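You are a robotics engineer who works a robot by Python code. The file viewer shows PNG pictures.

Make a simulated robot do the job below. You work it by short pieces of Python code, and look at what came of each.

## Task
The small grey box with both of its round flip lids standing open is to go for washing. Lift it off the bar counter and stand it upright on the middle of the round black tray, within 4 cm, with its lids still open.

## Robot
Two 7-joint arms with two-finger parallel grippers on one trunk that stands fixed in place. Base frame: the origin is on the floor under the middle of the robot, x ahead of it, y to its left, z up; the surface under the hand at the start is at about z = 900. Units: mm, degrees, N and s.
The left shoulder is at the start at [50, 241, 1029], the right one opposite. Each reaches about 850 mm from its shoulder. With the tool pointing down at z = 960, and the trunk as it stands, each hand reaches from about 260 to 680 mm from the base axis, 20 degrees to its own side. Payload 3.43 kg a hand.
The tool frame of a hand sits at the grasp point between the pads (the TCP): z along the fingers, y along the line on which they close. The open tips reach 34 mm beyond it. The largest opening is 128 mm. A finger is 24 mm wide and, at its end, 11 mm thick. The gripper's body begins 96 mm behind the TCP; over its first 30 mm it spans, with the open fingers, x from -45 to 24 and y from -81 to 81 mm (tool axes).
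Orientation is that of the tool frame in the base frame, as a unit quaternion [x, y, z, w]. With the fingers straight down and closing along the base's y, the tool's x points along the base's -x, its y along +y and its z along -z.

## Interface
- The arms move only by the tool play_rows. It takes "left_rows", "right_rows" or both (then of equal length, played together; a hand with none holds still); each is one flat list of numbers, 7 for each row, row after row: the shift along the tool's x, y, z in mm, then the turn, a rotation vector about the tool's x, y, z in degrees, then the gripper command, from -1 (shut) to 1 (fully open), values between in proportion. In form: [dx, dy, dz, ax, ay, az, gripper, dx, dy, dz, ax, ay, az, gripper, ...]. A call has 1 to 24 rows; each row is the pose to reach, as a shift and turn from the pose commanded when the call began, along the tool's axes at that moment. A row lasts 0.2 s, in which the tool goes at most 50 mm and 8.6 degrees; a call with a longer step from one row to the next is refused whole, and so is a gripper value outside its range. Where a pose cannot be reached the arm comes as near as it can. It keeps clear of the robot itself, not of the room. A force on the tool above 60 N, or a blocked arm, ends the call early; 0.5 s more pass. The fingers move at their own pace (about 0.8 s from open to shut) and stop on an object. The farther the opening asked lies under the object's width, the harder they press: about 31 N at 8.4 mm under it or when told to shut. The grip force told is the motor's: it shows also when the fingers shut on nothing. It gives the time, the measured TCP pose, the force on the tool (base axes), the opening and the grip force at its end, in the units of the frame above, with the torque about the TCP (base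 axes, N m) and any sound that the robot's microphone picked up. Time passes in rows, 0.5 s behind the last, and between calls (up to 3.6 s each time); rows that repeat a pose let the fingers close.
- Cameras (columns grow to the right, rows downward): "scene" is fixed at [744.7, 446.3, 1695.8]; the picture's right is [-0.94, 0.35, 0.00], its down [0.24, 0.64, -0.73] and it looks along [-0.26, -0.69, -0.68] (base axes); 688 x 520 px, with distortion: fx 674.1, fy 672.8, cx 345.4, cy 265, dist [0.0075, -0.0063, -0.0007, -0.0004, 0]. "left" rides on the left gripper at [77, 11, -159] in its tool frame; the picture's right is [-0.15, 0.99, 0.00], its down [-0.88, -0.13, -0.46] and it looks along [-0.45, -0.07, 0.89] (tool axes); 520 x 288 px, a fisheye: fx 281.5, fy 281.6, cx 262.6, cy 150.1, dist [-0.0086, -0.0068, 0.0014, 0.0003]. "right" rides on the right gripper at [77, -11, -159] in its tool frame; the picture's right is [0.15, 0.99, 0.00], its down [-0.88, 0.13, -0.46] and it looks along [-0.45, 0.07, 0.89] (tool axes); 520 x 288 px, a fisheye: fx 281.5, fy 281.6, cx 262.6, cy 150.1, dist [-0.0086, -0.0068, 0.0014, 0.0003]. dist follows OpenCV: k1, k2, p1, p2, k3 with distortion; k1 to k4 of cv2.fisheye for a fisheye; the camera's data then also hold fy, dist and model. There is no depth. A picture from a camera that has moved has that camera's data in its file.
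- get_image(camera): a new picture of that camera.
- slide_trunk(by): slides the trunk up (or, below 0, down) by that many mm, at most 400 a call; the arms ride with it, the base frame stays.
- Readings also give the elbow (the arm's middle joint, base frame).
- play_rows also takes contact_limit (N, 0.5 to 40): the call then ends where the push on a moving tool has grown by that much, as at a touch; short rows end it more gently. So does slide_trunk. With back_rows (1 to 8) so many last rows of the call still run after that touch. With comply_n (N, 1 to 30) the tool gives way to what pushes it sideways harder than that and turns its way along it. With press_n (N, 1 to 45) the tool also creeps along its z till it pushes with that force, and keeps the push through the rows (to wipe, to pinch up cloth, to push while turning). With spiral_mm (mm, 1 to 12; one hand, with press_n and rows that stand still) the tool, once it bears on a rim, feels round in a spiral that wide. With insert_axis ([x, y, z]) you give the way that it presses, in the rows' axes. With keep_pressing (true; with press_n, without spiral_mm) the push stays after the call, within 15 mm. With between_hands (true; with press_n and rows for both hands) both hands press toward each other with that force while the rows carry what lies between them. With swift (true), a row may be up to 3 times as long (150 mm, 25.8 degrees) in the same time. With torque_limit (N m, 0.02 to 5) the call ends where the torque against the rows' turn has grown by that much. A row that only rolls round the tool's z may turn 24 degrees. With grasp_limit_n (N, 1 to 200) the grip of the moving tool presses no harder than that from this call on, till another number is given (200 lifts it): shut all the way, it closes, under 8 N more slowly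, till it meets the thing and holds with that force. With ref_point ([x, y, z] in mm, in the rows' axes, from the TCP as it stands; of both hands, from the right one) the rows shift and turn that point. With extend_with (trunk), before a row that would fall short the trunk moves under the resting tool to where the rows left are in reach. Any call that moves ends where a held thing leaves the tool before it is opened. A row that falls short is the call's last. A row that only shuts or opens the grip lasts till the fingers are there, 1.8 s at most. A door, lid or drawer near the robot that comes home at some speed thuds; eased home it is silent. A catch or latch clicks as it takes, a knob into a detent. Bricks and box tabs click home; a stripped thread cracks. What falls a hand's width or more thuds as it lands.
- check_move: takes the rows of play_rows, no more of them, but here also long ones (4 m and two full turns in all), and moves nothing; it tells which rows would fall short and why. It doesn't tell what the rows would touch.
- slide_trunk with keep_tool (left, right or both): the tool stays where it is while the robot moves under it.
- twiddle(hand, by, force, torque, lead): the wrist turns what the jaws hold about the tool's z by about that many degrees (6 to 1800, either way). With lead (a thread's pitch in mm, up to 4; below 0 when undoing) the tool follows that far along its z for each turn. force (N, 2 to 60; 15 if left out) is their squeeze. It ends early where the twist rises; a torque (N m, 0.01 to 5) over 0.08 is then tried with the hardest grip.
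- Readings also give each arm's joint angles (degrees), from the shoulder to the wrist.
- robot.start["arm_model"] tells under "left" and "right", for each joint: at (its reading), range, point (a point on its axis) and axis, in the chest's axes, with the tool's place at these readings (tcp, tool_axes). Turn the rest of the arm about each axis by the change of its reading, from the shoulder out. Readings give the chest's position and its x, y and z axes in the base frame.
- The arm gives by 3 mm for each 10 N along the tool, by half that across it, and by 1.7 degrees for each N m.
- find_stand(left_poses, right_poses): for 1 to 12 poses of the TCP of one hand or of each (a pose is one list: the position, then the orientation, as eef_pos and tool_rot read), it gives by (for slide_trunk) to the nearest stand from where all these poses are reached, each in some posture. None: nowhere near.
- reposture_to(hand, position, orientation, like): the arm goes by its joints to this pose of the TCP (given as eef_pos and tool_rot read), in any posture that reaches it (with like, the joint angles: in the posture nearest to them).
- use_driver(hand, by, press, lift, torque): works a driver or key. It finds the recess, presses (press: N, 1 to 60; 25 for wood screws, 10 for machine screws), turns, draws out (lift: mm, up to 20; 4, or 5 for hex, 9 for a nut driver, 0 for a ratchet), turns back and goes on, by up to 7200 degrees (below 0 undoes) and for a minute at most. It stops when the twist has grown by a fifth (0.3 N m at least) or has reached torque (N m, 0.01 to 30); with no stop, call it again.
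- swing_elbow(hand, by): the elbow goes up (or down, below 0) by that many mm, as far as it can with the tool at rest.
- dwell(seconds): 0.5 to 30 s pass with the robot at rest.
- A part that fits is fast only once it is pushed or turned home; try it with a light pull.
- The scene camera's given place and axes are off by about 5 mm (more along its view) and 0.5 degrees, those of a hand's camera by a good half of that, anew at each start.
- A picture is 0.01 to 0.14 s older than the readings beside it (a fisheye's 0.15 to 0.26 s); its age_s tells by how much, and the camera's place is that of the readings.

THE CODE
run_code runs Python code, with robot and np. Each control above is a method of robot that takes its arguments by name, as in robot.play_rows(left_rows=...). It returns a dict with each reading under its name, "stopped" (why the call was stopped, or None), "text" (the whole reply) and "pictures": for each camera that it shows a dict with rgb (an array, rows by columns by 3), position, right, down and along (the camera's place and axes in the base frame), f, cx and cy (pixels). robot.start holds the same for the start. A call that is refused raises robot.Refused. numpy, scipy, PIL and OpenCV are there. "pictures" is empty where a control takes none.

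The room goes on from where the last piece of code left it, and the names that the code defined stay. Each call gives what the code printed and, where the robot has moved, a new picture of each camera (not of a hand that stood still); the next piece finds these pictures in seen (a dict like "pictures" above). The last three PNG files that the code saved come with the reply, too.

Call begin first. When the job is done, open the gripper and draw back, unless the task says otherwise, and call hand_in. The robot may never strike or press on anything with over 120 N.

Request:
begin()

```text
The code runs in /workdir/runs/start0.
time_s: 0.0
left_eef_pos: [372.8, -6.3, 1202.5]
left_tool_rot: [-0.001, 1.0, 0.0, 0.0]
left_wrist_force: [-1.1, 1.0, -0.4]
left_ft_torque: [-0.03, -0.02, -0.01]
left_width: 127.9
left_gripper_force: 0.0
left_joint angles: [151.5, -4.8, -113.2, 45.8, 153.0, -115.2, 52.3]
left_elbow: [205.1, 195.6, 1294.4]
right_eef_pos: [321.7, -366.5, 1199.0]
right_tool_rot: [-0.001, 1.0, 0.0, 0.0]
right_wrist_force: [-0.6, 0.2, 0.8]
right_ft_torque: [0.01, -0.03, -0.01]
right_width: 128.1
right_gripper_force: 0.1
right_joint angles: [2.1, 146.6, 21.5, 76.3, -33.4, 115.2, -169.4]
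right_elbow: [59.0, -403.0, 1293.0]
trunk travel left (down, up): [-200.0, 201.0]
chest position: [0.1, 0.0, 1028.6]
chest axes: [[1.0, 0.0, 0.0], [0.0, 1.0, 0.0], [0.0, 0.0, 1.0]]
at 0 s; pictures: scene, right, left
```

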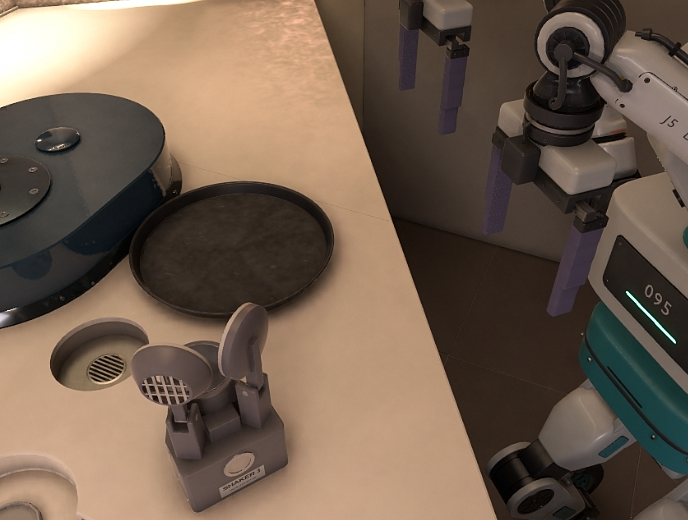

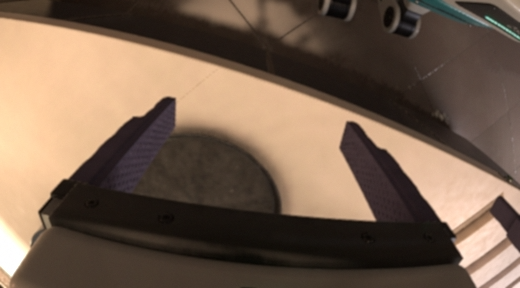

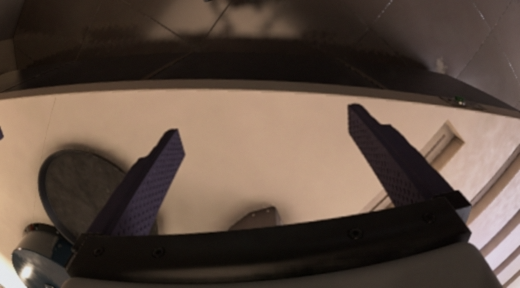

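```python
from PIL import Image
import cv2
print(robot.start.keys())
P=robot.start['pictures']
for k,v in P.items():
    print(k,{a:b for a,b in v.items() if a!='rgb'})
im=Image.fromarray(P['scene']['rgb'])
im.crop((100,270,330,520)).resize((920,1000),Image.LANCZOS).save('a.png')
im.resize((1376,1040),Image.LANCZOS).save('b.png')
print(robot.start['arm_model'])
```

```text
dict_keys(['stopped', 'text', 'time_s', 'left_eef_pos', 'left_tool_rot', 'left_wrist_force', 'left_ft_torque', 'left_width', 'left_gripper_force', 'left_joint angles', 'left_elbow', 'right_eef_pos', 'right_tool_rot', 'right_wrist_force', 'right_ft_torque', 'right_width', 'right_gripper_force', 'right_joint angles', 'right_elbow', 'trunk travel left (down, up)', 'chest position', 'chest axes', 'pictures', 'arm_model'])
scene {'position': array([ 744.7,  446.3, 1695.8]), 'right': array([-0.9365,  0.3508,  0.    ]), 'down': array([ 0.2383,  0.6361, -0.7339]), 'along': array([-0.2574, -0.6872, -0.6793]), 'f': 674.1, 'cx': 345.4, 'cy': 265.0, 'fy': 672.8, 'dist': array([ 0.0075, -0.0063, -0.0007, -0.0004,  0.    ]), 'model': 'radial', 'age_s': 0.029}
right {'position': array([ 243.8, -379.8, 1357.8]), 'right': array([-0.1487,  0.9889,  0.0016]), 'down': array([0.8803, 0.1317, 0.4558]), 'along': array([ 0.4505,  0.0692, -0.8901]), 'f': 281.5, 'cx': 262.6, 'cy': 150.1, 'fy': 281.6, 'dist': array([-0.0086, -0.0068,  0.0014,  0.0003]), 'model': 'fisheye', 'age_s': 0.208}
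left {'position': array([ 294.7,    5. , 1363.6]), 'right': array([ 0.1463,  0.9893, -0.    ]), 'down': array([ 0.8802, -0.1301,  0.4565]), 'along': array([ 0.4515, -0.0669, -0.8897]), 'f': 281.5, 'cx': 262.6, 'cy': 150.1, 'fy': 281.6, 'dist': array([-0.0086, -0.0068,  0.0014,  0.0003]), 'model': 'fisheye', 'age_s': 0.185}
{'left': {'at': [151.45, -4.82, -113.19, 45.83, 153.01, -115.17, 52.29], 'range': [[-66.0, 170.0], [-23.0, 147.0], [-147.0, 147.0], [2.0, 144.0], [-164.0, 164.0], [-115.0, 115.0], [-172.0, 172.0]], 'point': [[50.0, 176.8, 0.0], [50.0, 241.2, 0.0], [94.3, 233.3, 81.4], [203.8, 196.8, 266.2], [259.5, 139.7, 323.3], [372.4, -6.3, 410.3], [372.4, -6.3, 355.3]], 'axis': [[0.0, -1.0, 0.0], [-0.8784, 0.0, 0.4779], [-0.4762, 0.084, -0.8753], [0.8232, 0.3924, -0.4102], [-0.5535, 0.7155, -0.4263], [-0.7908, -0.612, -0.0004], [-0.001, 0.0007, 1.0]], 'slides': [False, False, False, False, False, False, False], 'tcp': [372.6, -6.4, 174.3], 'tool_axes': [[-1.0, -0.0004, -0.001], [-0.0004, 1.0, -0.0007], [0.001, -0.0007, -1.0]]}, 'right': {'at': [2.08, 146.61, 21.49, 76.35, -33.38, 115.16, -169.38], 'range': [[-66.0, 170.0], [-23.0, 147.0], [-147.0, 147.0], [2.0, 144.0], [-164.0, 164.0], [-115.0, 115.0], [-172.0, 172.0]], 'point': [[50.0, -176.7, 0.0], [50.0, -241.1, 0.0], [47.2, -292.3, 77.6], [59.1, -405.6, 263.4], [139.5, -401.7, 319.3], [320.9, -367.5, 406.1], [320.9, -367.5, 351.1]], 'axis': [[0.0, -1.0, 0.0], [-0.9993, 0.0, -0.0362], [-0.0303, -0.5503, 0.8344], [-0.3847, 0.7769, 0.4984], [0.8893, 0.1674, 0.4255], [-0.1853, 0.9827, 0.0006], [0.0002, 0.0007, -1.0]], 'slides': [False, False, False, False, False, False, False], 'tcp': [321.0, -367.4, 170.1], 'tool_axes': [[-1.0, -0.001, -0.0002], [-0.001, 1.0, 0.0007], [0.0002, 0.0007, -1.0]]}}
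at 0 s; pictures: a.png, b.png
```

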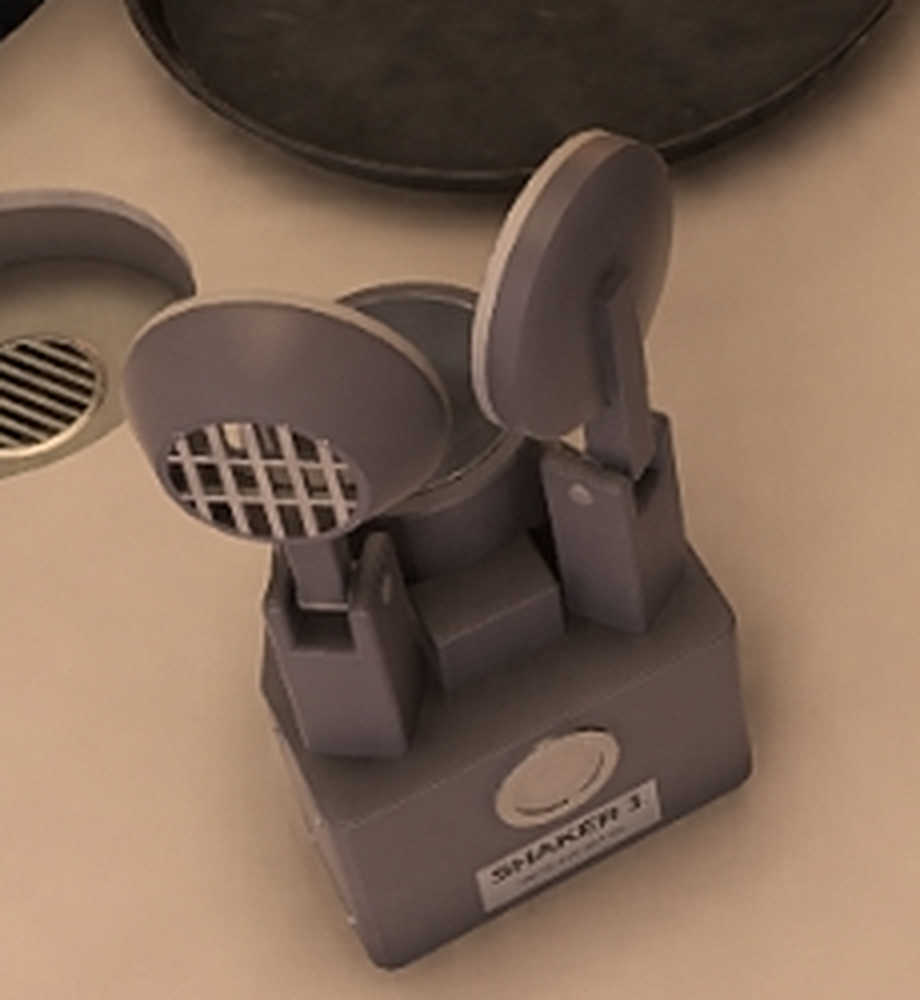

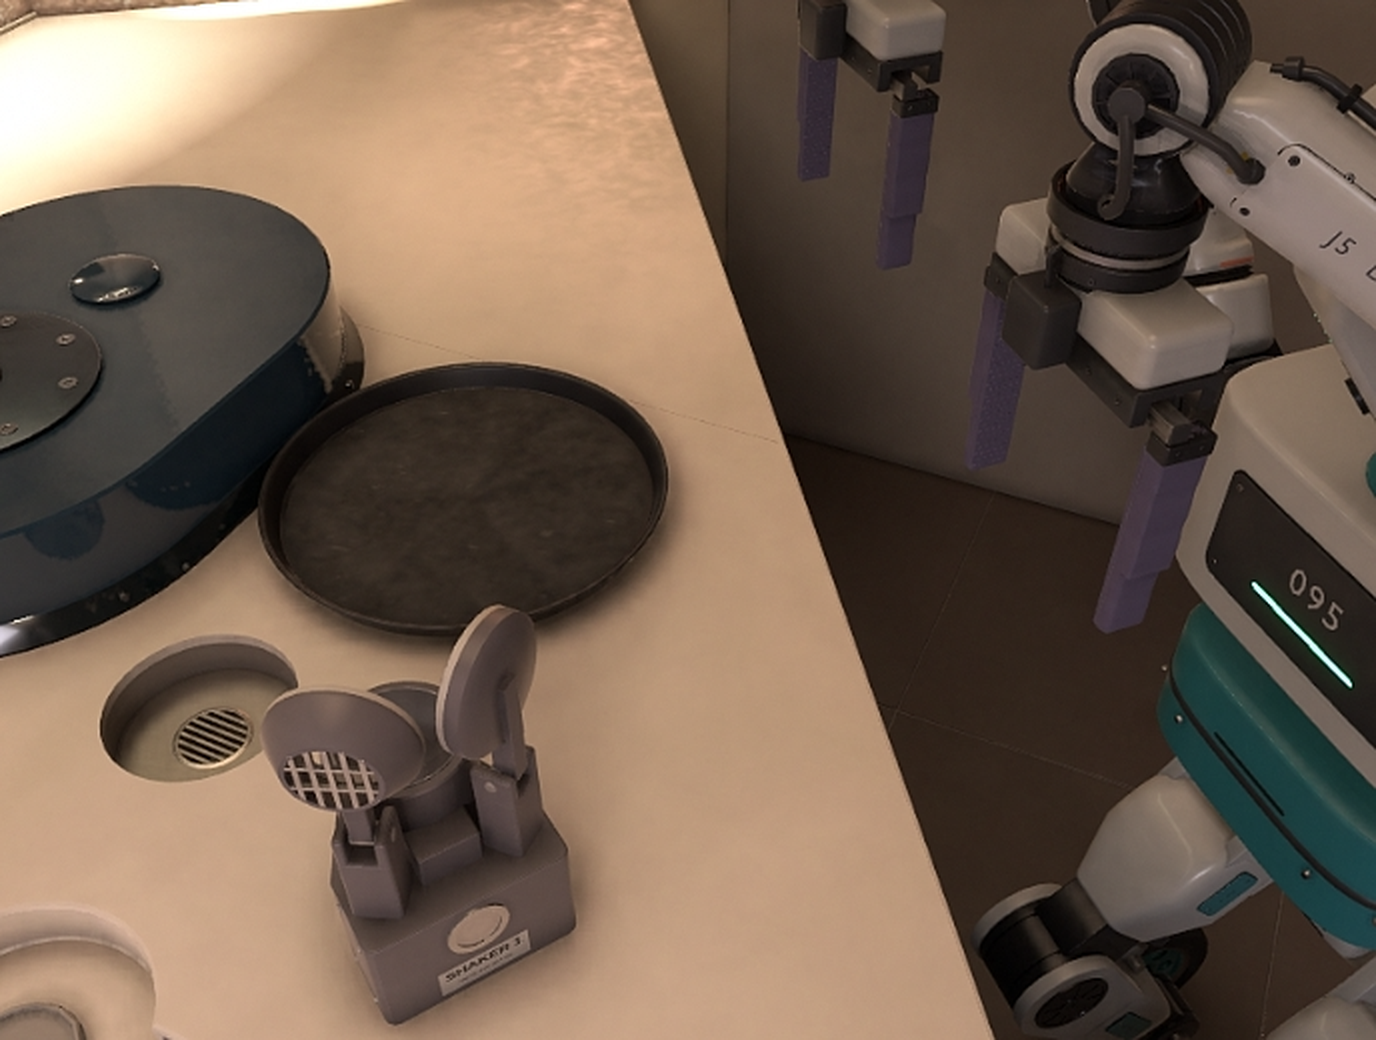

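```python
from scipy.spatial.transform import Rotation as R
def K(c): return np.array([[c['f'],0,c['cx']],[0,c['fy'],c['cy']],[0,0,1.]])
def ray(c,u,v):
    p=np.array([[[u,v]]],float)
    if c['model']=='fisheye': n=cv2.fisheye.undistortPoints(p,K(c),np.array(c['dist'],float))[0,0]
    else: n=cv2.undistortPoints(p,K(c),np.array(c['dist'],float))[0,0]
    d=n[0]*np.array(c['right'])+n[1]*np.array(c['down'])+np.array(c['along'])
    return d/np.linalg.norm(d)
def hit(c,u,v,z):
    d=ray(c,u,v);o=np.array(c['position']);return o+d*(z-o[2])/d[2]
def proj(c,X):
    X=np.atleast_2d(np.array(X,float))-np.array(c['position'])
    Q=np.c_[X@np.array(c['right']),X@np.array(c['down']),X@np.array(c['along'])]
    if c['model']=='fisheye': return cv2.fisheye.projectPoints(Q[None],np.zeros(3),np.zeros(3),K(c),np.array(c['dist'],float))[0].reshape(-1,2)
    return cv2.projectPoints(Q,np.zeros(3),np.zeros(3),K(c),np.array(c['dist'],float))[0].reshape(-1,2)
def tri(obs):
    A=np.zeros((3,3));b=np.zeros(3)
    for c,u,v in obs:
        d=ray(c,u,v);M=np.eye(3)-np.outer(d,d);A+=M;b+=M@np.array(c['position'])
    X=np.linalg.solve(A,b)
    return X,[np.round(proj(c,X)[0]-[u,v],1) for c,u,v in obs]
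np.set_printoptions(precision=1,suppress=True)
S0=P['scene']
def a2s(x,y): return (100+x/4-.375,270+y/4-.375)
for n,p in dict(bl=(388,968),br=(752,780),bfar=(275,735)).items(): print(n,hit(S0,*a2s(*p),900))
for z in (940,950,960,970):
  print(z,[hit(S0,*a2s(*p),z) for p in [(345,825),(735,620),(262,690)]])
for z in (900,920):
  print([hit(S0,x/2,y/2,z) for x,y in [(258,505),(668,470),(480,362),(440,634)]])
print([hit(S0,x/2,y/2,900) for x,y in [(630,0),(790,460),(995,1040),(200,705),(370,350)]])
```

```text
bl [775.2   0.2 900. ]
br [650.2 -22.6 900. ]
bfar [794.2 -94.5 900. ]
940 [array([776.8, -28.2, 940. ]), array([643.1, -57.2, 940. ]), array([792.8, -85.2, 940. ])]
950 [array([776.4, -21.9, 950. ]), array([644.4, -50.5, 950. ]), array([792.2, -78.2, 950. ])]
960 [array([776. , -15.7, 960. ]), array([645.8, -43.9, 960. ]), array([791.5, -71.1, 960. ])]
970 [array([775.6,  -9.4, 970. ]), array([647.1, -37.2, 970. ]), array([790.9, -64.1, 970. ])]
[array([ 790.7, -523.7,  900. ]), array([ 434.3, -441.7,  900. ]), array([ 554.1, -665.8,  900. ]), array([ 674.6, -314.1,  900. ])]
[array([ 789.6, -499.3,  920. ]), array([ 442.1, -419.4,  920. ]), array([ 558.8, -637.9,  920. ]), array([ 676.4, -295. ,  920. ])]
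[array([  115.5, -1494.5,   900. ]), array([ 324.3, -415.7,  900. ]), array([430.2, 141.2, 900. ]), array([ 861.9, -305.7,  900. ]), array([ 653.5, -725.1,  900. ])]
at 0 s; pictures: none, as the robot has not moved
```

```python
cur={h:(np.array(robot.start[h+'_eef_pos'],float),R.from_quat(robot.start[h+'_tool_rot'])) for h in('left','right')}
grip={'left':1.,'right':1.}
last=robot.start
def mkrows(h,p,r,g=None,step=35,astep=6,minrows=1,start=None):
    p0,r0=start or cur[h]; g=grip[h] if g is None else g
    d=r0.inv().apply(np.array(p,float)-p0); w=(r0.inv()*r).as_rotvec(degrees=True)
    n=max(minrows,int(np.ceil(np.linalg.norm(d)/step)),int(np.ceil(np.linalg.norm(w)/astep)),1)
    return [list(d*(i+1)/n)+list(w*(i+1)/n)+[g] for i in range(n)]
def show(res,h):
    print('t',res['time_s'],'stop',res['stopped'],h,np.array(res[h+'_eef_pos']),np.round(res[h+'_tool_rot'],3).tolist(),'F',np.array(res[h+'_wrist_force']),'T',res[h+'_ft_torque'],'w',res[h+'_width'],'gf',res[h+'_gripper_force'],'J',res[h+'_joint angles'],'el',res[h+'_elbow'])
def sync(res,h):
    cur[h]=(np.array(res[h+'_eef_pos'],float),R.from_quat(res[h+'_tool_rot']))
def move(h,p=None,r=None,g=None,step=35,astep=6,minrows=1,hold=0,**kw):
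    global last
    p=cur[h][0] if p is None else np.array(p,float); r=cur[h][1] if r is None else r
    if g is not None: grip[h]=g
    while True:
        rows=mkrows(h,p,r,None,step,astep,minrows)
        done=len(rows)+hold<=24
        if done: rows=rows+[rows[-1]]*hold
        else: rows=rows[:min(20,len(rows)-1)]
        res=robot.play_rows(**{h+'_rows':[float(x) for q in rows for x in q]},**kw); last=res
        p0,r0=cur[h]; q=np.array(rows[-1])
        cur[h]=(p0+r0.apply(q[:3]),r0*R.from_rotvec(q[3:6],degrees=True))
        err=np.linalg.norm(cur[h][0]-np.array(res[h+'_eef_pos']))
        aerr=np.degrees((cur[h][1].inv()*R.from_quat(res[h+'_tool_rot'])).magnitude())
        if res['stopped'] or err>6 or aerr>3:
            print('!!',res['text']); sync(res,h); break
        if done: break
    show(res,h); return res
def chk(h,p,r,start=None):
    rows=mkrows(h,p,r,step=60,astep=12,start=start)
    print(robot.check_move(**{h+'_rows':[float(x) for q in rows for x in q]})['text'])
def frame(z,y):
    z=np.array(z,float);z/=np.linalg.norm(z);y=np.array(y,float);y-=z*(y@z);y/=np.linalg.norm(y)
    return R.from_matrix(np.c_[np.cross(y,z),y,z])
def ori(az,el,flip=False):
    # fingers point to azimuth az, el degrees below level; jaws close level
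    a,e=np.radians([az,el]); z=[np.cos(a)*np.cos(e),np.sin(a)*np.cos(e),-np.sin(e)]; y=np.array([-np.sin(a),np.cos(a),0])
    return frame(z,-y if flip else y)
def save(c,name,box=None,s=3):
    im=Image.fromarray(c['rgb'])
    if box: im=im.crop(box)
    im.resize((im.width*s,im.height*s),Image.LANCZOS).save(name)
print(ori(0,90).as_quat())
chk('left',[450,0,1200],ori(-10,50))
```

```text
[0. 1. 0. 0.]
every row is in reach
at 0 s; pictures: scene
```

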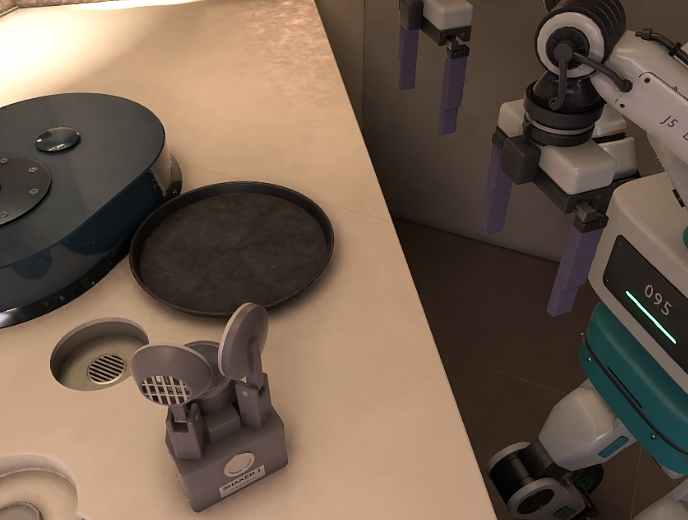

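```python
res=move('left',[480,0,1170],ori(-10,55))
L1=robot.get_image(camera='left')['pictures']['left']
save(L1,'a.png')
```

```text
t 1.9 stop None left [ 479.1   -0.3 1171.1] [0.084, 0.95, -0.025, 0.298] F [0.1 0.5 0.1] T [0.02, 0.02, -0.01] w 127.9 gf 0.0 J [151.9, 10.2, -109.6, 78.4, 122.3, -77.8, 52.7] el [200.5, 276.3, 1297.7]
at 2 s; pictures: scene, left, a.png
```

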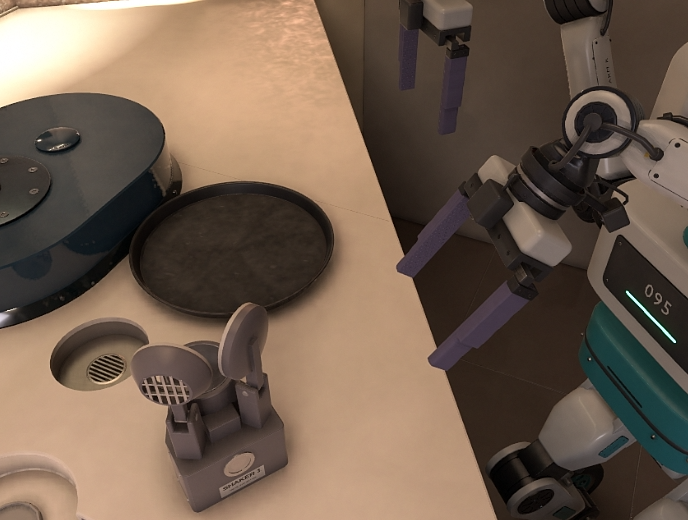

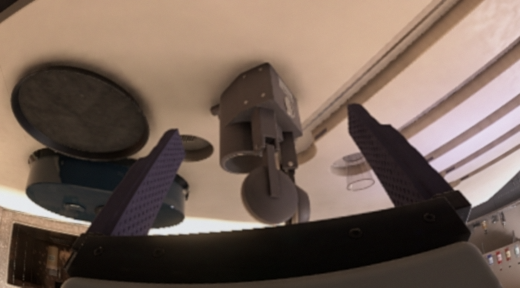

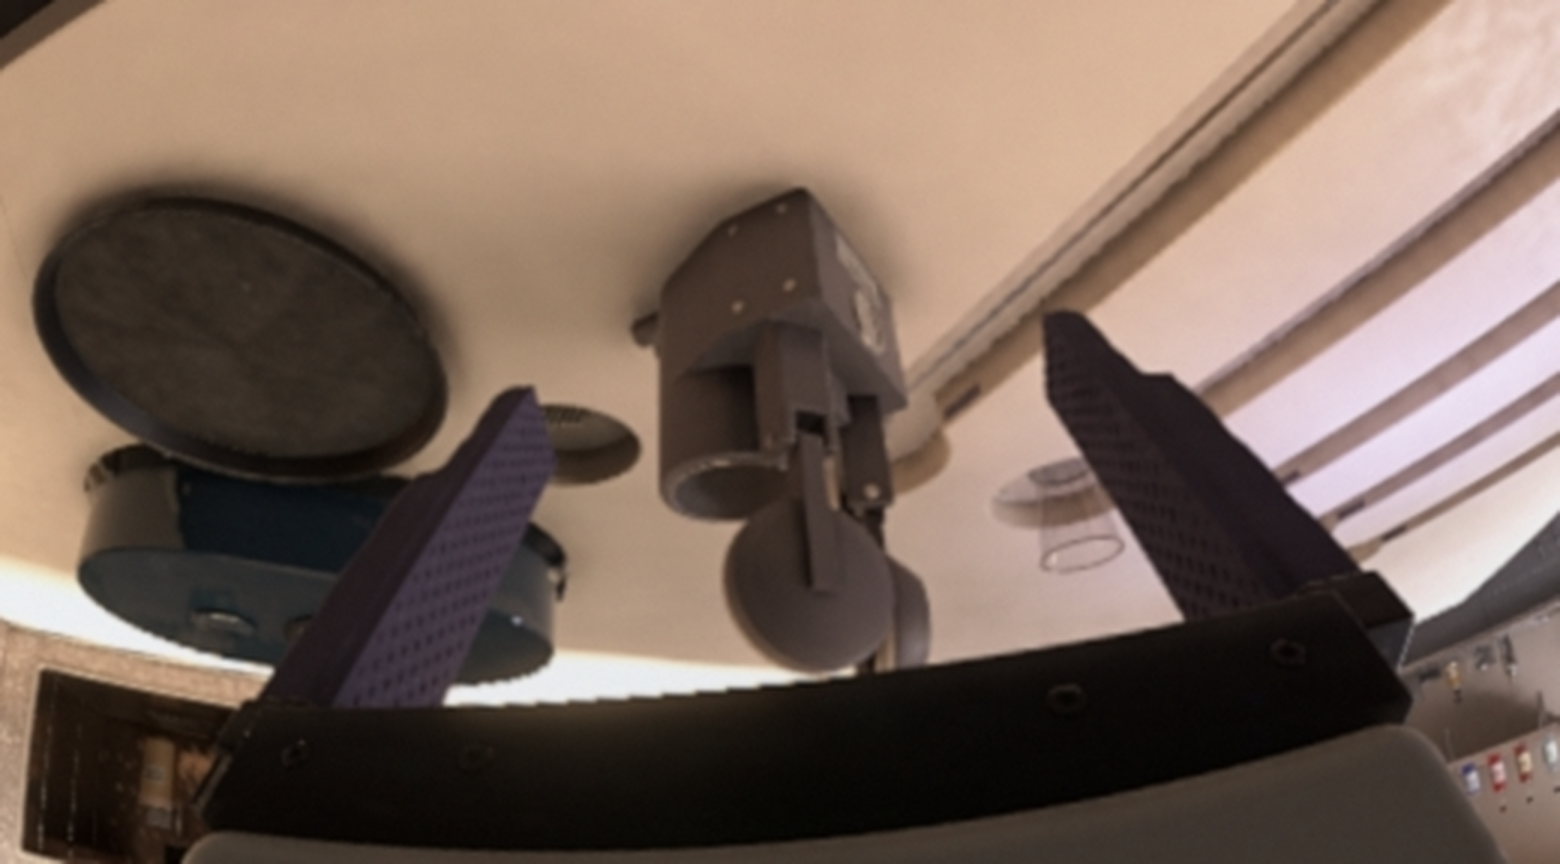

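```python
def s3(x,y,s=3): return ((x+.5)/s-.5,(y+.5)/s-.5)
for n,a,b in [('br bottom',(752,780),(803,188)),('br top',(735,620),(820,300)),('bl top',(345,825),(904,395)),('button',(558,778),(868,315)),('lidtop',(610,135),(815,672)),('hinge pin L',(388,590),(872,492))]:
    print(n,tri([(S0,*a2s(*a)),(L1,*s3(*b))]))
im=Image.fromarray(L1['rgb']).crop((190,40,330,240)).resize((840,1200),Image.BICUBIC).rotate(180);im.save('a.png')
for z in (900,920,930):
    pts=np.array([hit(L1,*s3(*p),z) for p in [(35,305),(190,198),(350,255),(447,390),(310,480),(120,420)]])[:,:2]
    A=np.c_[2*pts,np.ones(len(pts))];s=np.linalg.lstsq(A,(pts**2).sum(1),rcond=None)[0];print(z,s[:2],np.sqrt(s[2]+s[:2]@s[:2]))
    pts=np.array([hit(S0,x/2,y/2,z) for x,y in [(258,505),(668,470),(480,362),(440,626),(330,403),(610,390),(600,580),(310,590)]])[:,:2]
    A=np.c_[2*pts,np.ones(len(pts))];s=np.linalg.lstsq(A,(pts**2).sum(1),rcond=None)[0];print(z,s[:2],np.sqrt(s[2]+s[:2]@s[:2]))
```

```text
br bottom (array([653. , -20.4, 912.8]), [array([-2.2, -3.1]), array([ 1.9, -2.2])])
br top (array([651.2, -21.5, 997.4]), [array([-0.9, -1.5]), array([ 0.9, -1.1])])
bl top (array([775.3,  -0.7, 986.9]), [array([-0.7, -1.2]), array([ 0.6, -0.7])])
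button (array([713.2,  -6.8, 966.8]), [array([-0.9, -1.4]), array([ 0.8, -0.9])])
lidtop (array([ 663.2,  -49.9, 1178.7]), [array([0.8, 3.6]), array([-2. ,  2.4])])
hinge pin L (array([ 747.4,  -24.3, 1059.3]), [array([-0.9, -2. ]), array([ 1. , -1.1])])
900 [ 648.3 -485.1] 185.90040992332862
900 [ 609.8 -494.2] 182.34519577335078
920 [ 630.5 -455.8] 175.47413903587716
920 [ 613.1 -470.6] 177.7625067617045
930 [ 621.5 -441.1] 170.2610035921473
930 [ 614.8 -458.8] 175.4711622558847
at 2 s; pictures: a.png
```

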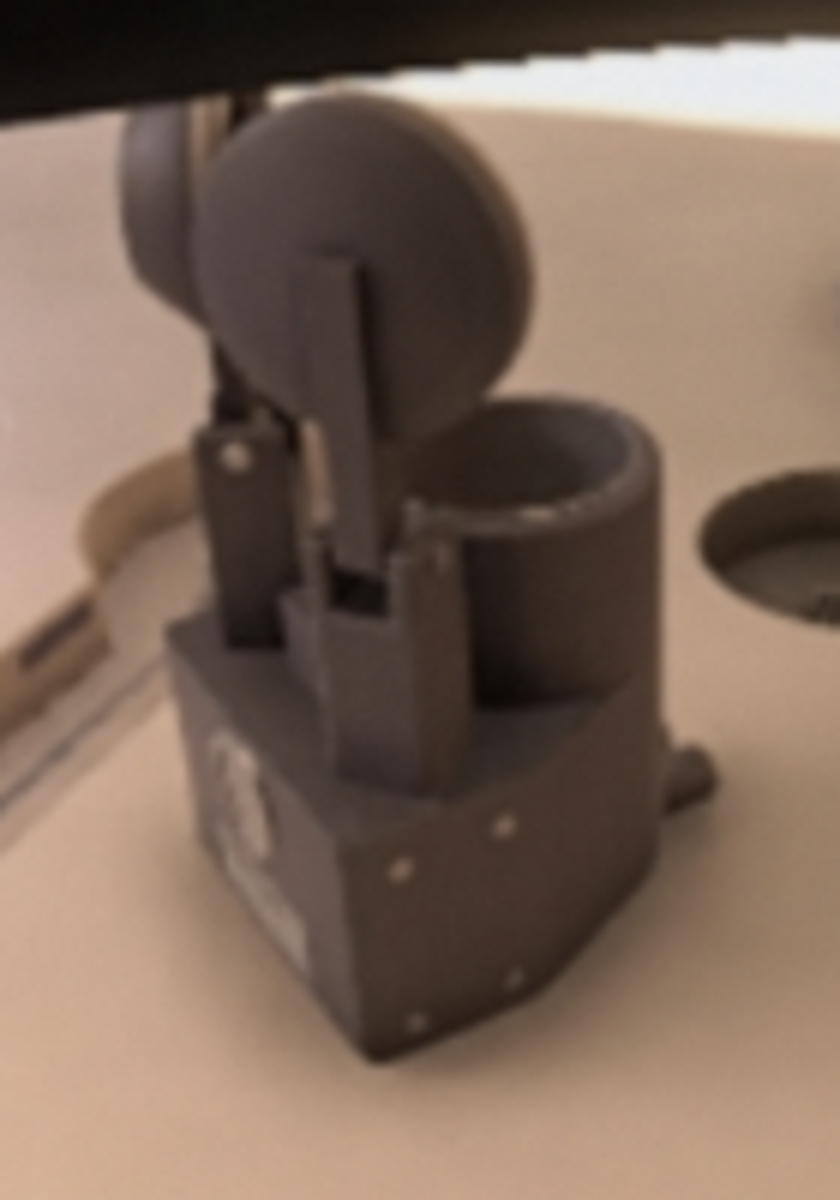

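```python
chk('right',[570,-290,1170],ori(50,60))
```

```text
right hand would fall short: row 3, 4, 5 (row 3: joint 6, 7 at its end (1 is at the shoulder); short by 45.0 mm and 10.0 degrees; another posture of the arm reaches the last pose; with extend_with the robot looks for a place from which the rows are in reach)
at 2 s; pictures: scene
```

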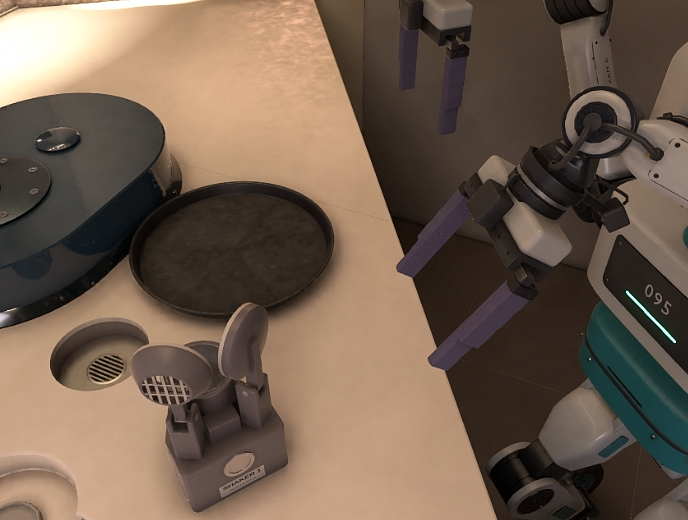

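```python
from scipy.optimize import least_squares
AM=robot.start['arm_model']
def fk(h,q,chest=1028.6):
    m=AM[h];Rm=np.eye(3);t=np.zeros(3);pts=[]
    for i in range(7):
        a=np.array(m['axis'][i]);a=a/np.linalg.norm(a);p=np.array(m['point'][i])
        pts.append(Rm@p+t)
        Ri=R.from_rotvec(a*np.radians(q[i]-m['at'][i])).as_matrix()
        t=Rm@(p-Ri@p)+t;Rm=Rm@Ri
    off=np.array([0,0,chest])
    return Rm@np.array(m['tcp'])+t+off,R.from_matrix(Rm@np.array(m['tool_axes']).T),np.array(pts)+off
print(fk('left',last['left_joint angles'])[0],fk('left',last['left_joint angles'])[1].as_quat().round(3).tolist())
def ik(h,p,r,q0,chest=1028.6,w=0.02):
    rg=np.array(AM[h]['range']);q0=np.clip(q0,rg[:,0]+1,rg[:,1]-1)
    def f(q):
        pp,rr,_=fk(h,q,chest);return np.r_[pp-p,5*(r.inv()*rr).as_rotvec(degrees=True),w*(q-q0)]
    s=least_squares(f,q0,bounds=(rg[:,0],rg[:,1]),max_nfev=60)
    return s.x,np.linalg.norm(s.fun[:6]),np.min(np.minimum(s.x-rg[:,0],rg[:,1]-s.x))
rng=np.random.default_rng(0)
def iks(h,p,r,n=10,chest=1028.6):
    rg=np.array(AM[h]['range']);out=[]
    for i in range(n):
        q,e,m=ik(h,np.array(p,float),r,rng.uniform(rg[:,0],rg[:,1])*0.7,chest)
        if e<2: out.append((m,q,fk(h,q,chest)[2][3]))
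    return sorted(out,key=lambda x:-x[0])
for fl in (False,True):
    print('flip',fl)
    for m,q,e in iks('right',[570,-290,1170],ori(50,45,fl),12)[:6]: print(round(m),q,e)
```

```text
[ 479.7   -0.6 1170.2] [0.085, 0.95, -0.026, 0.298]
flip False
18 [123.7  49.1 -84.2  61.5 -60.6  88.4 153.5] [ 230.5 -462.3 1151.2]
9 [-30.6 137.7  43.7  61.5 -25.3  74.9 139. ] [ 183.9 -439.6 1226.5]
9 [-57.4 131.   97.9  61.6 118.1 -89.1 -26.1] [ 232.6 -462.1 1148.5]
0 [  96.7   32.8  -19.7   61.6   74.1 -115.   -23.3] [ 310.4 -403.2 1078.1]
0 [ 128.8  -11.2   93.9   61.5  -74.  -115.   -85.1] [ 290.7 -200.3 1220.7]
0 [-23.3 147.   20.2  61.6  -3.3  72.1 127.5] [ 171.5 -404.2 1263.5]
flip True
18 [110.8  46.1 -58.9  61.5 -76.1  97.2 -23. ] [ 258.8 -452.7 1118.9]
15 [111.3  46.3 -59.9  61.5 104.6 -96.9 156.9] [ 257.6 -453.4 1120.2]
15 [-43.  132.   70.5  61.5 -44.9  81.1 -32. ] [ 206.  -458.8 1186.1]
0 [-23.3 147.   20.3  61.5  -3.3  72.1 -52.4] [ 171.6 -404.1 1263.4]
0 [  96.7   32.7  -19.7   61.5 -106.   115.   -23.3] [ 310.5 -403.  1078.2]
0 [  96.7   32.7  -19.7   61.5   74.  -115.   156.7] [ 310.5 -403.  1078.2]
at 2 s; pictures: none, as the robot has not moved
```

```python
p=np.array([500,-380,1200.]);r=ori(50,40,True)
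q,e,m=ik('right',p,r,np.array([100,46,-55,70,-76,90,-23.]));print(q,e,m,fk('right',q)[2])
for qq in [[100,46,-55,70,-76,90,-23.],[70,46,-20,90,-90,90,-23.],[-43,132,70,61,-45,81,-32]]:
    for pp,rr in [([725,-95,1020],ori(60,15,True)),([725,-95,1020],ori(45,15,True)),([725,-95,1020],ori(80,15,True)),([620,-480,1030],ori(60,15,True)),([620,-480,1030],ori(20,15,True))]:
        q,e,m=ik('right',np.array(pp,float),rr,np.array(qq,float));print(pp,q,round(e),round(m),fk('right',q)[2][3])
```

```text
[111.5  57.6 -50.   63.  -72.9 105.8 -26.9] 0.003082171485100667 9.18481104679313 [[  50.  -176.7 1028.6]
 [  50.  -241.1 1028.6]
 [  96.4 -319.6 1046.9]
 [ 212.2 -494.5 1106.2]
 [ 270.9 -514.9 1181.9]
 [ 383.8 -518.4 1351.8]
 [ 410.9 -486.2 1316.4]]
[725, -95, 1020] [ 77.9  24.4 -46.   52.  -71.5  56.3 -50.5] 0 47 [ 334.7 -356.2  981.6]
[725, -95, 1020] [ 76.2  31.9 -54.6  72.1 -91.6  39.1 -18.7] 0 55 [ 316.9 -390.9  975.2]
[725, -95, 1020] [ 92.8  10.2 -59.4   7.6 -46.4  82.6 -81.9] 24 6 [ 357.3 -278.8 1053.9]
[620, -480, 1030] [ 93.9  46.1 -39.5   7.6 -66.5 101.1 -84.4] 18 6 [ 272.6 -455.6 1059.4]
[620, -480, 1030] [ 74.9  81.5 -61.   83.9 -60.4  34.1 -33.6] 0 60 [ 113.7 -545.1 1021.4]
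[725, -95, 1020] [ 72.   16.5 -23.6  52.  -92.5  66.2 -48.9] 0 40 [ 340.5 -321.5  953.4]
[725, -95, 1020] [  65.1   20.5  -28.2   72.1 -110.    54.4  -22.7] 0 43 [ 323.9 -340.7  921. ]
[725, -95, 1020] [ 92.1   9.6 -45.1   7.6 -60.6  83.3 -81.3] 24 6 [ 357.4 -278.9 1053.8]
[620, -480, 1030] [ 93.1  45.2 -21.9   7.6 -83.4 102.2 -84.1] 18 6 [ 272.6 -455.6 1059.3]
[620, -480, 1030] [  40.1   52.7    8.7   83.9 -100.7   65.4  -26.9] 0 50 [ 184.8 -489.4  899.4]
[725, -95, 1020] [-66.  147.   54.4  65.   16.2  33.8 -86.7] 27 0 [ 300.4 -396.3 1127.3]
[725, -95, 1020] [-66.  147.   57.7  72.5   5.2  13.9 -73.2] 1 0 [ 300.3 -395.8 1128.3]
[725, -95, 1020] [-66.  147.   52.1  59.3  17.8  52.9 -92.5] 77 0 [ 300.4 -396.7 1126.6]
[620, -480, 1030] [-66.  135.1   0.8  22.8  56.5  96.  -97.6] 22 0 [ 258.8 -459.9 1099.6]
[620, -480, 1030] [-56.9  98.4  63.3  83.9 -45.7  28.4 -41.8] 0 9 [ 107.6 -545.2 1055.4]
at 2 s; pictures: none, as the robot has not moved
```

```python
p=np.array([520,-360,1200.]);r=ori(45,35,True)
q,e,m=ik('right',p,r,np.array([100,50,-55,70,-76,85,-23.]));print(q,e,m)
res=robot.reposture_to(hand='right',position=p.tolist(),orientation=r.as_quat().tolist(),like=q.tolist());last=res
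show(res,'right');cur['right']=(p,r);print(res['text'])
R1=robot.get_image(camera='right')['pictures']['right'];save(R1,'a.png')
```

```text
[108.   60.  -50.4  70.9 -72.4  95.3 -20.4] 0.0012158730023844344 19.714548549374683
t 4.8 stop None right [ 521.1 -359.6 1200.6] [0.82, 0.337, 0.426, -0.179] F [-0.6  0.4  0. ] T [0.01, 0.0, 0.02] w 128.1 gf 0.0 J [-9.4, 131.3, 19.6, 70.7, -11.9, 69.4, -48.3] el [105.6, -469.7, 1228.5]
time_s: 4.8
left_eef_pos: [479.1, -0.2, 1170.8]
left_tool_rot: [0.084, 0.95, -0.025, 0.298]
left_wrist_force: [-0.3, -0.6, 0.5]
left_ft_torque: [0.01, 0.02, 0.02]
left_width: 127.9
left_gripper_force: 0.0
left_joint angles: [151.9, 10.2, -109.6, 78.2, 122.4, -77.9, 52.6]
left_elbow: [203.3, 276.8, 1295.6]
right_eef_pos: [521.1, -359.6, 1200.6]
right_tool_rot: [0.82, 0.337, 0.426, -0.179]
right_wrist_force: [-0.6, 0.4, 0.0]
right_ft_torque: [0.01, 0.0, 0.02]
right_width: 128.1
right_gripper_force: 0.0
right_joint angles: [-9.4, 131.3, 19.6, 70.7, -11.9, 69.4, -48.3]
right_elbow: [105.6, -469.7, 1228.5]
trunk travel left (down, up): [-200.0, 201.0]
chest position: [0.5, 0.8, 1029.1]
chest axes: [[1.0, 0.0, 0.0001], [0.0, 1.0, 0.0], [-0.0001, 0.0, 1.0]]
at 5 s; pictures: scene, right, a.png
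```

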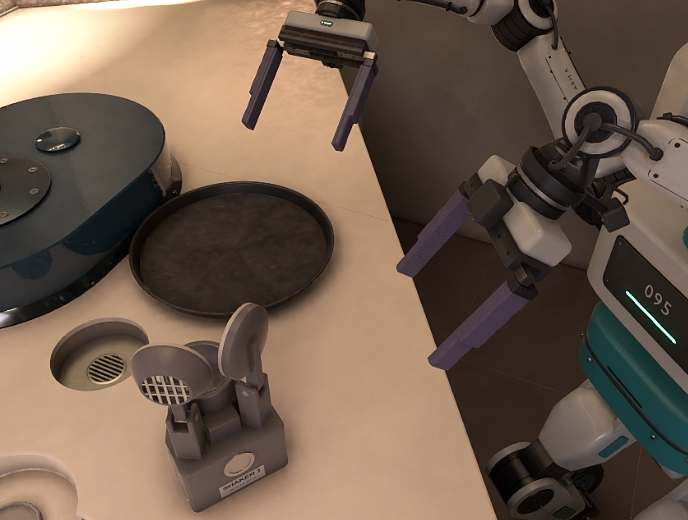

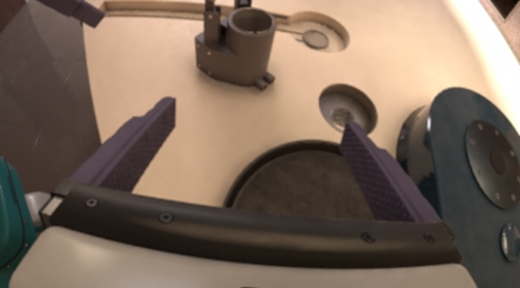

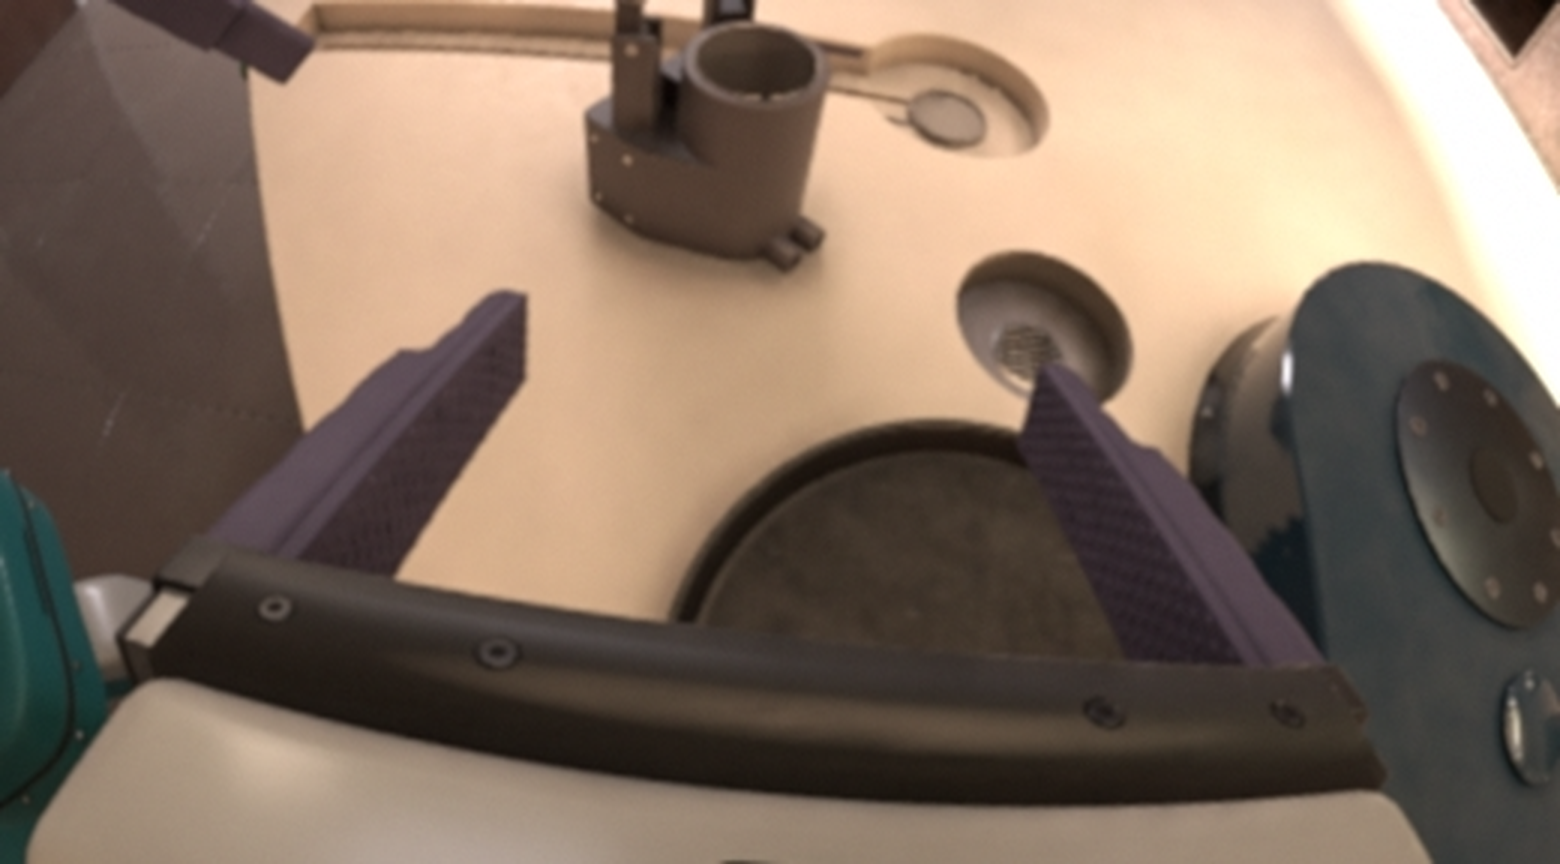

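```python
p=np.array([650,-250,1110.]);r=ori(65,15,True)
chk('right',p,r)
q,e,m=ik('right',p,r,np.array(last['right_joint angles']));print(q,e,m)
print(robot.find_stand(right_poses=[[725,-95,1020]+ori(70,15,True).as_quat().tolist(),[725,-95,1020]+ori(90,15,True).as_quat().tolist()])['text'])
```

```text
every row is in reach
[-54.7 138.   44.2  51.8  15.4  66.5 -82.2] 0.01326885648395795 8.961811977442835
by: None
at 5 s; pictures: scene
```

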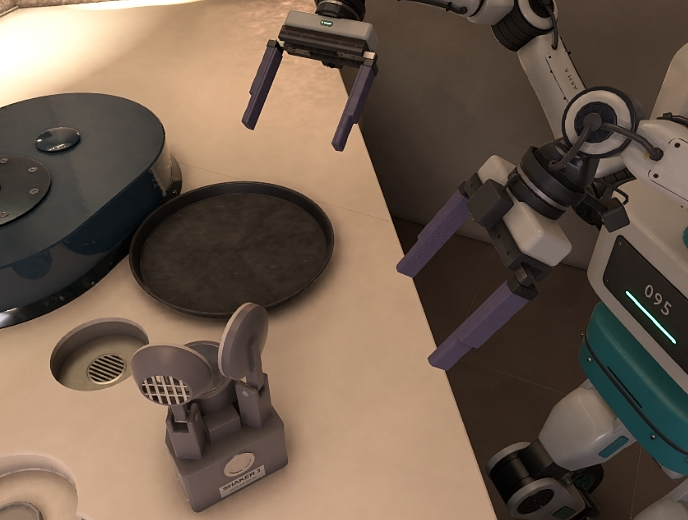

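```python
res=move('right',p,r)
R2=robot.get_image(camera='right')['pictures']['right'];save(R2,'a.png')
```

```text
t 6.4 stop None right [ 648.3 -249.  1110.1] [0.669, 0.427, 0.514, -0.326] F [ 0.3 -0.5  0.7] T [-0.01, 0.06, -0.03] w 128.1 gf 0.1 J [-55.4, 137.1, 46.7, 52.4, 12.9, 65.9, -81.3] el [252.4, -440.5, 1150.7]
at 6 s; pictures: scene, right, a.png
```

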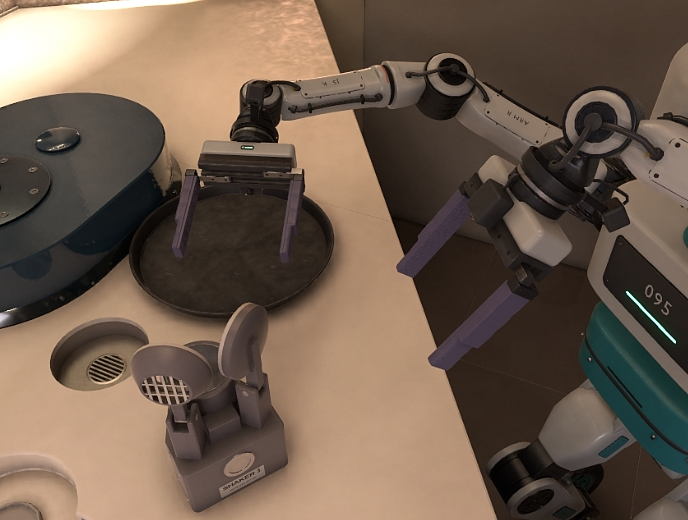

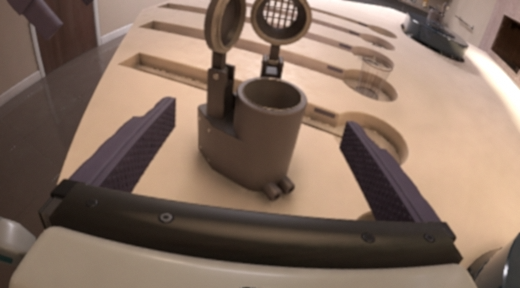

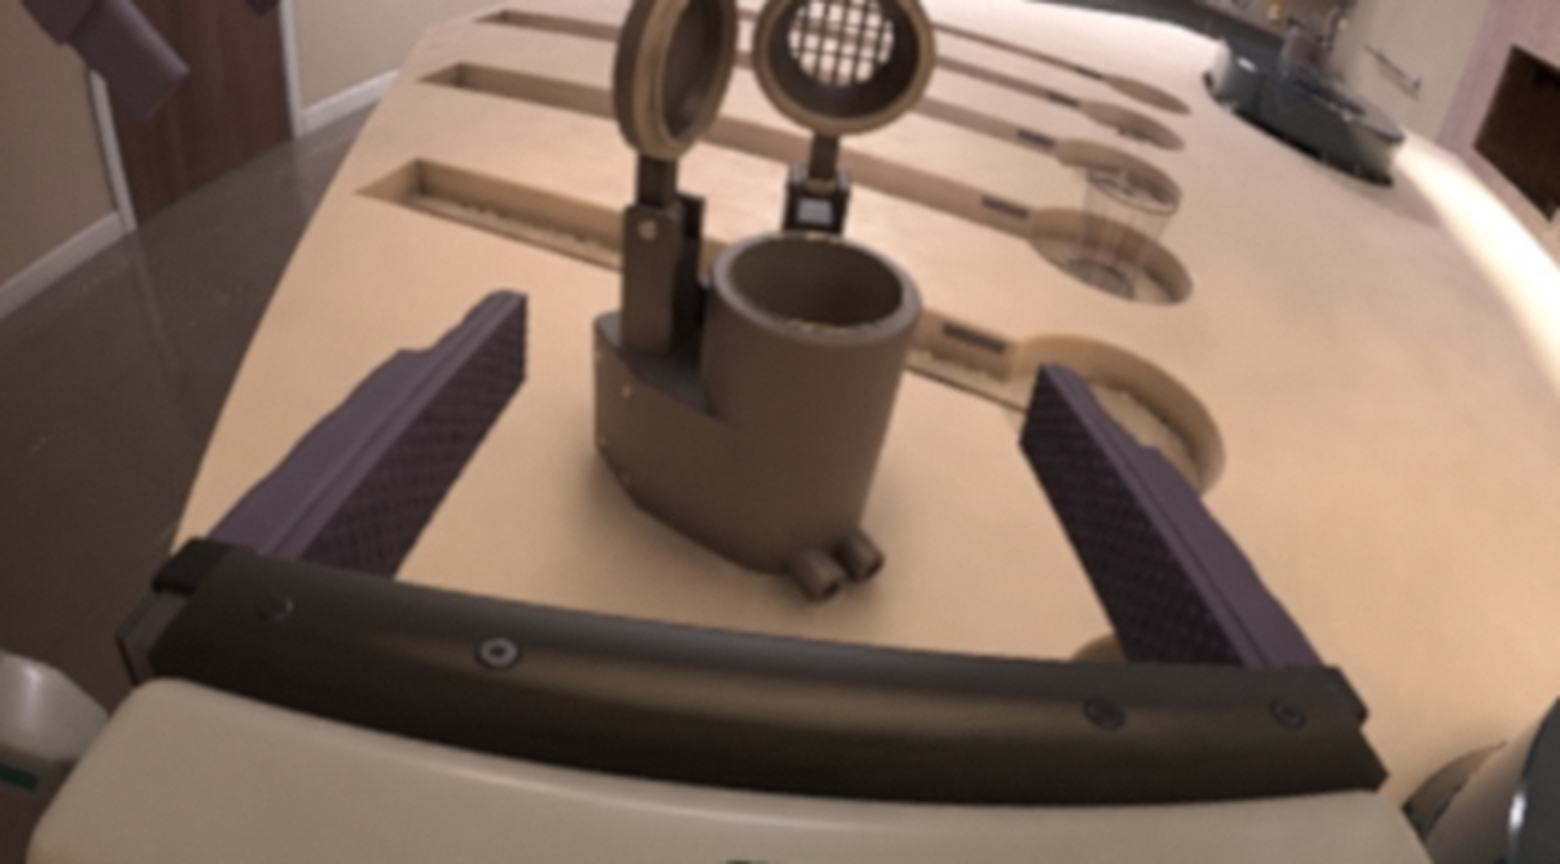

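```python
save(R2,'a.png',(180,0,330,210),6); save(R1,'b.png',(180,0,300,100),8)
```

```text
at 6 s; pictures: a.png, b.png
```

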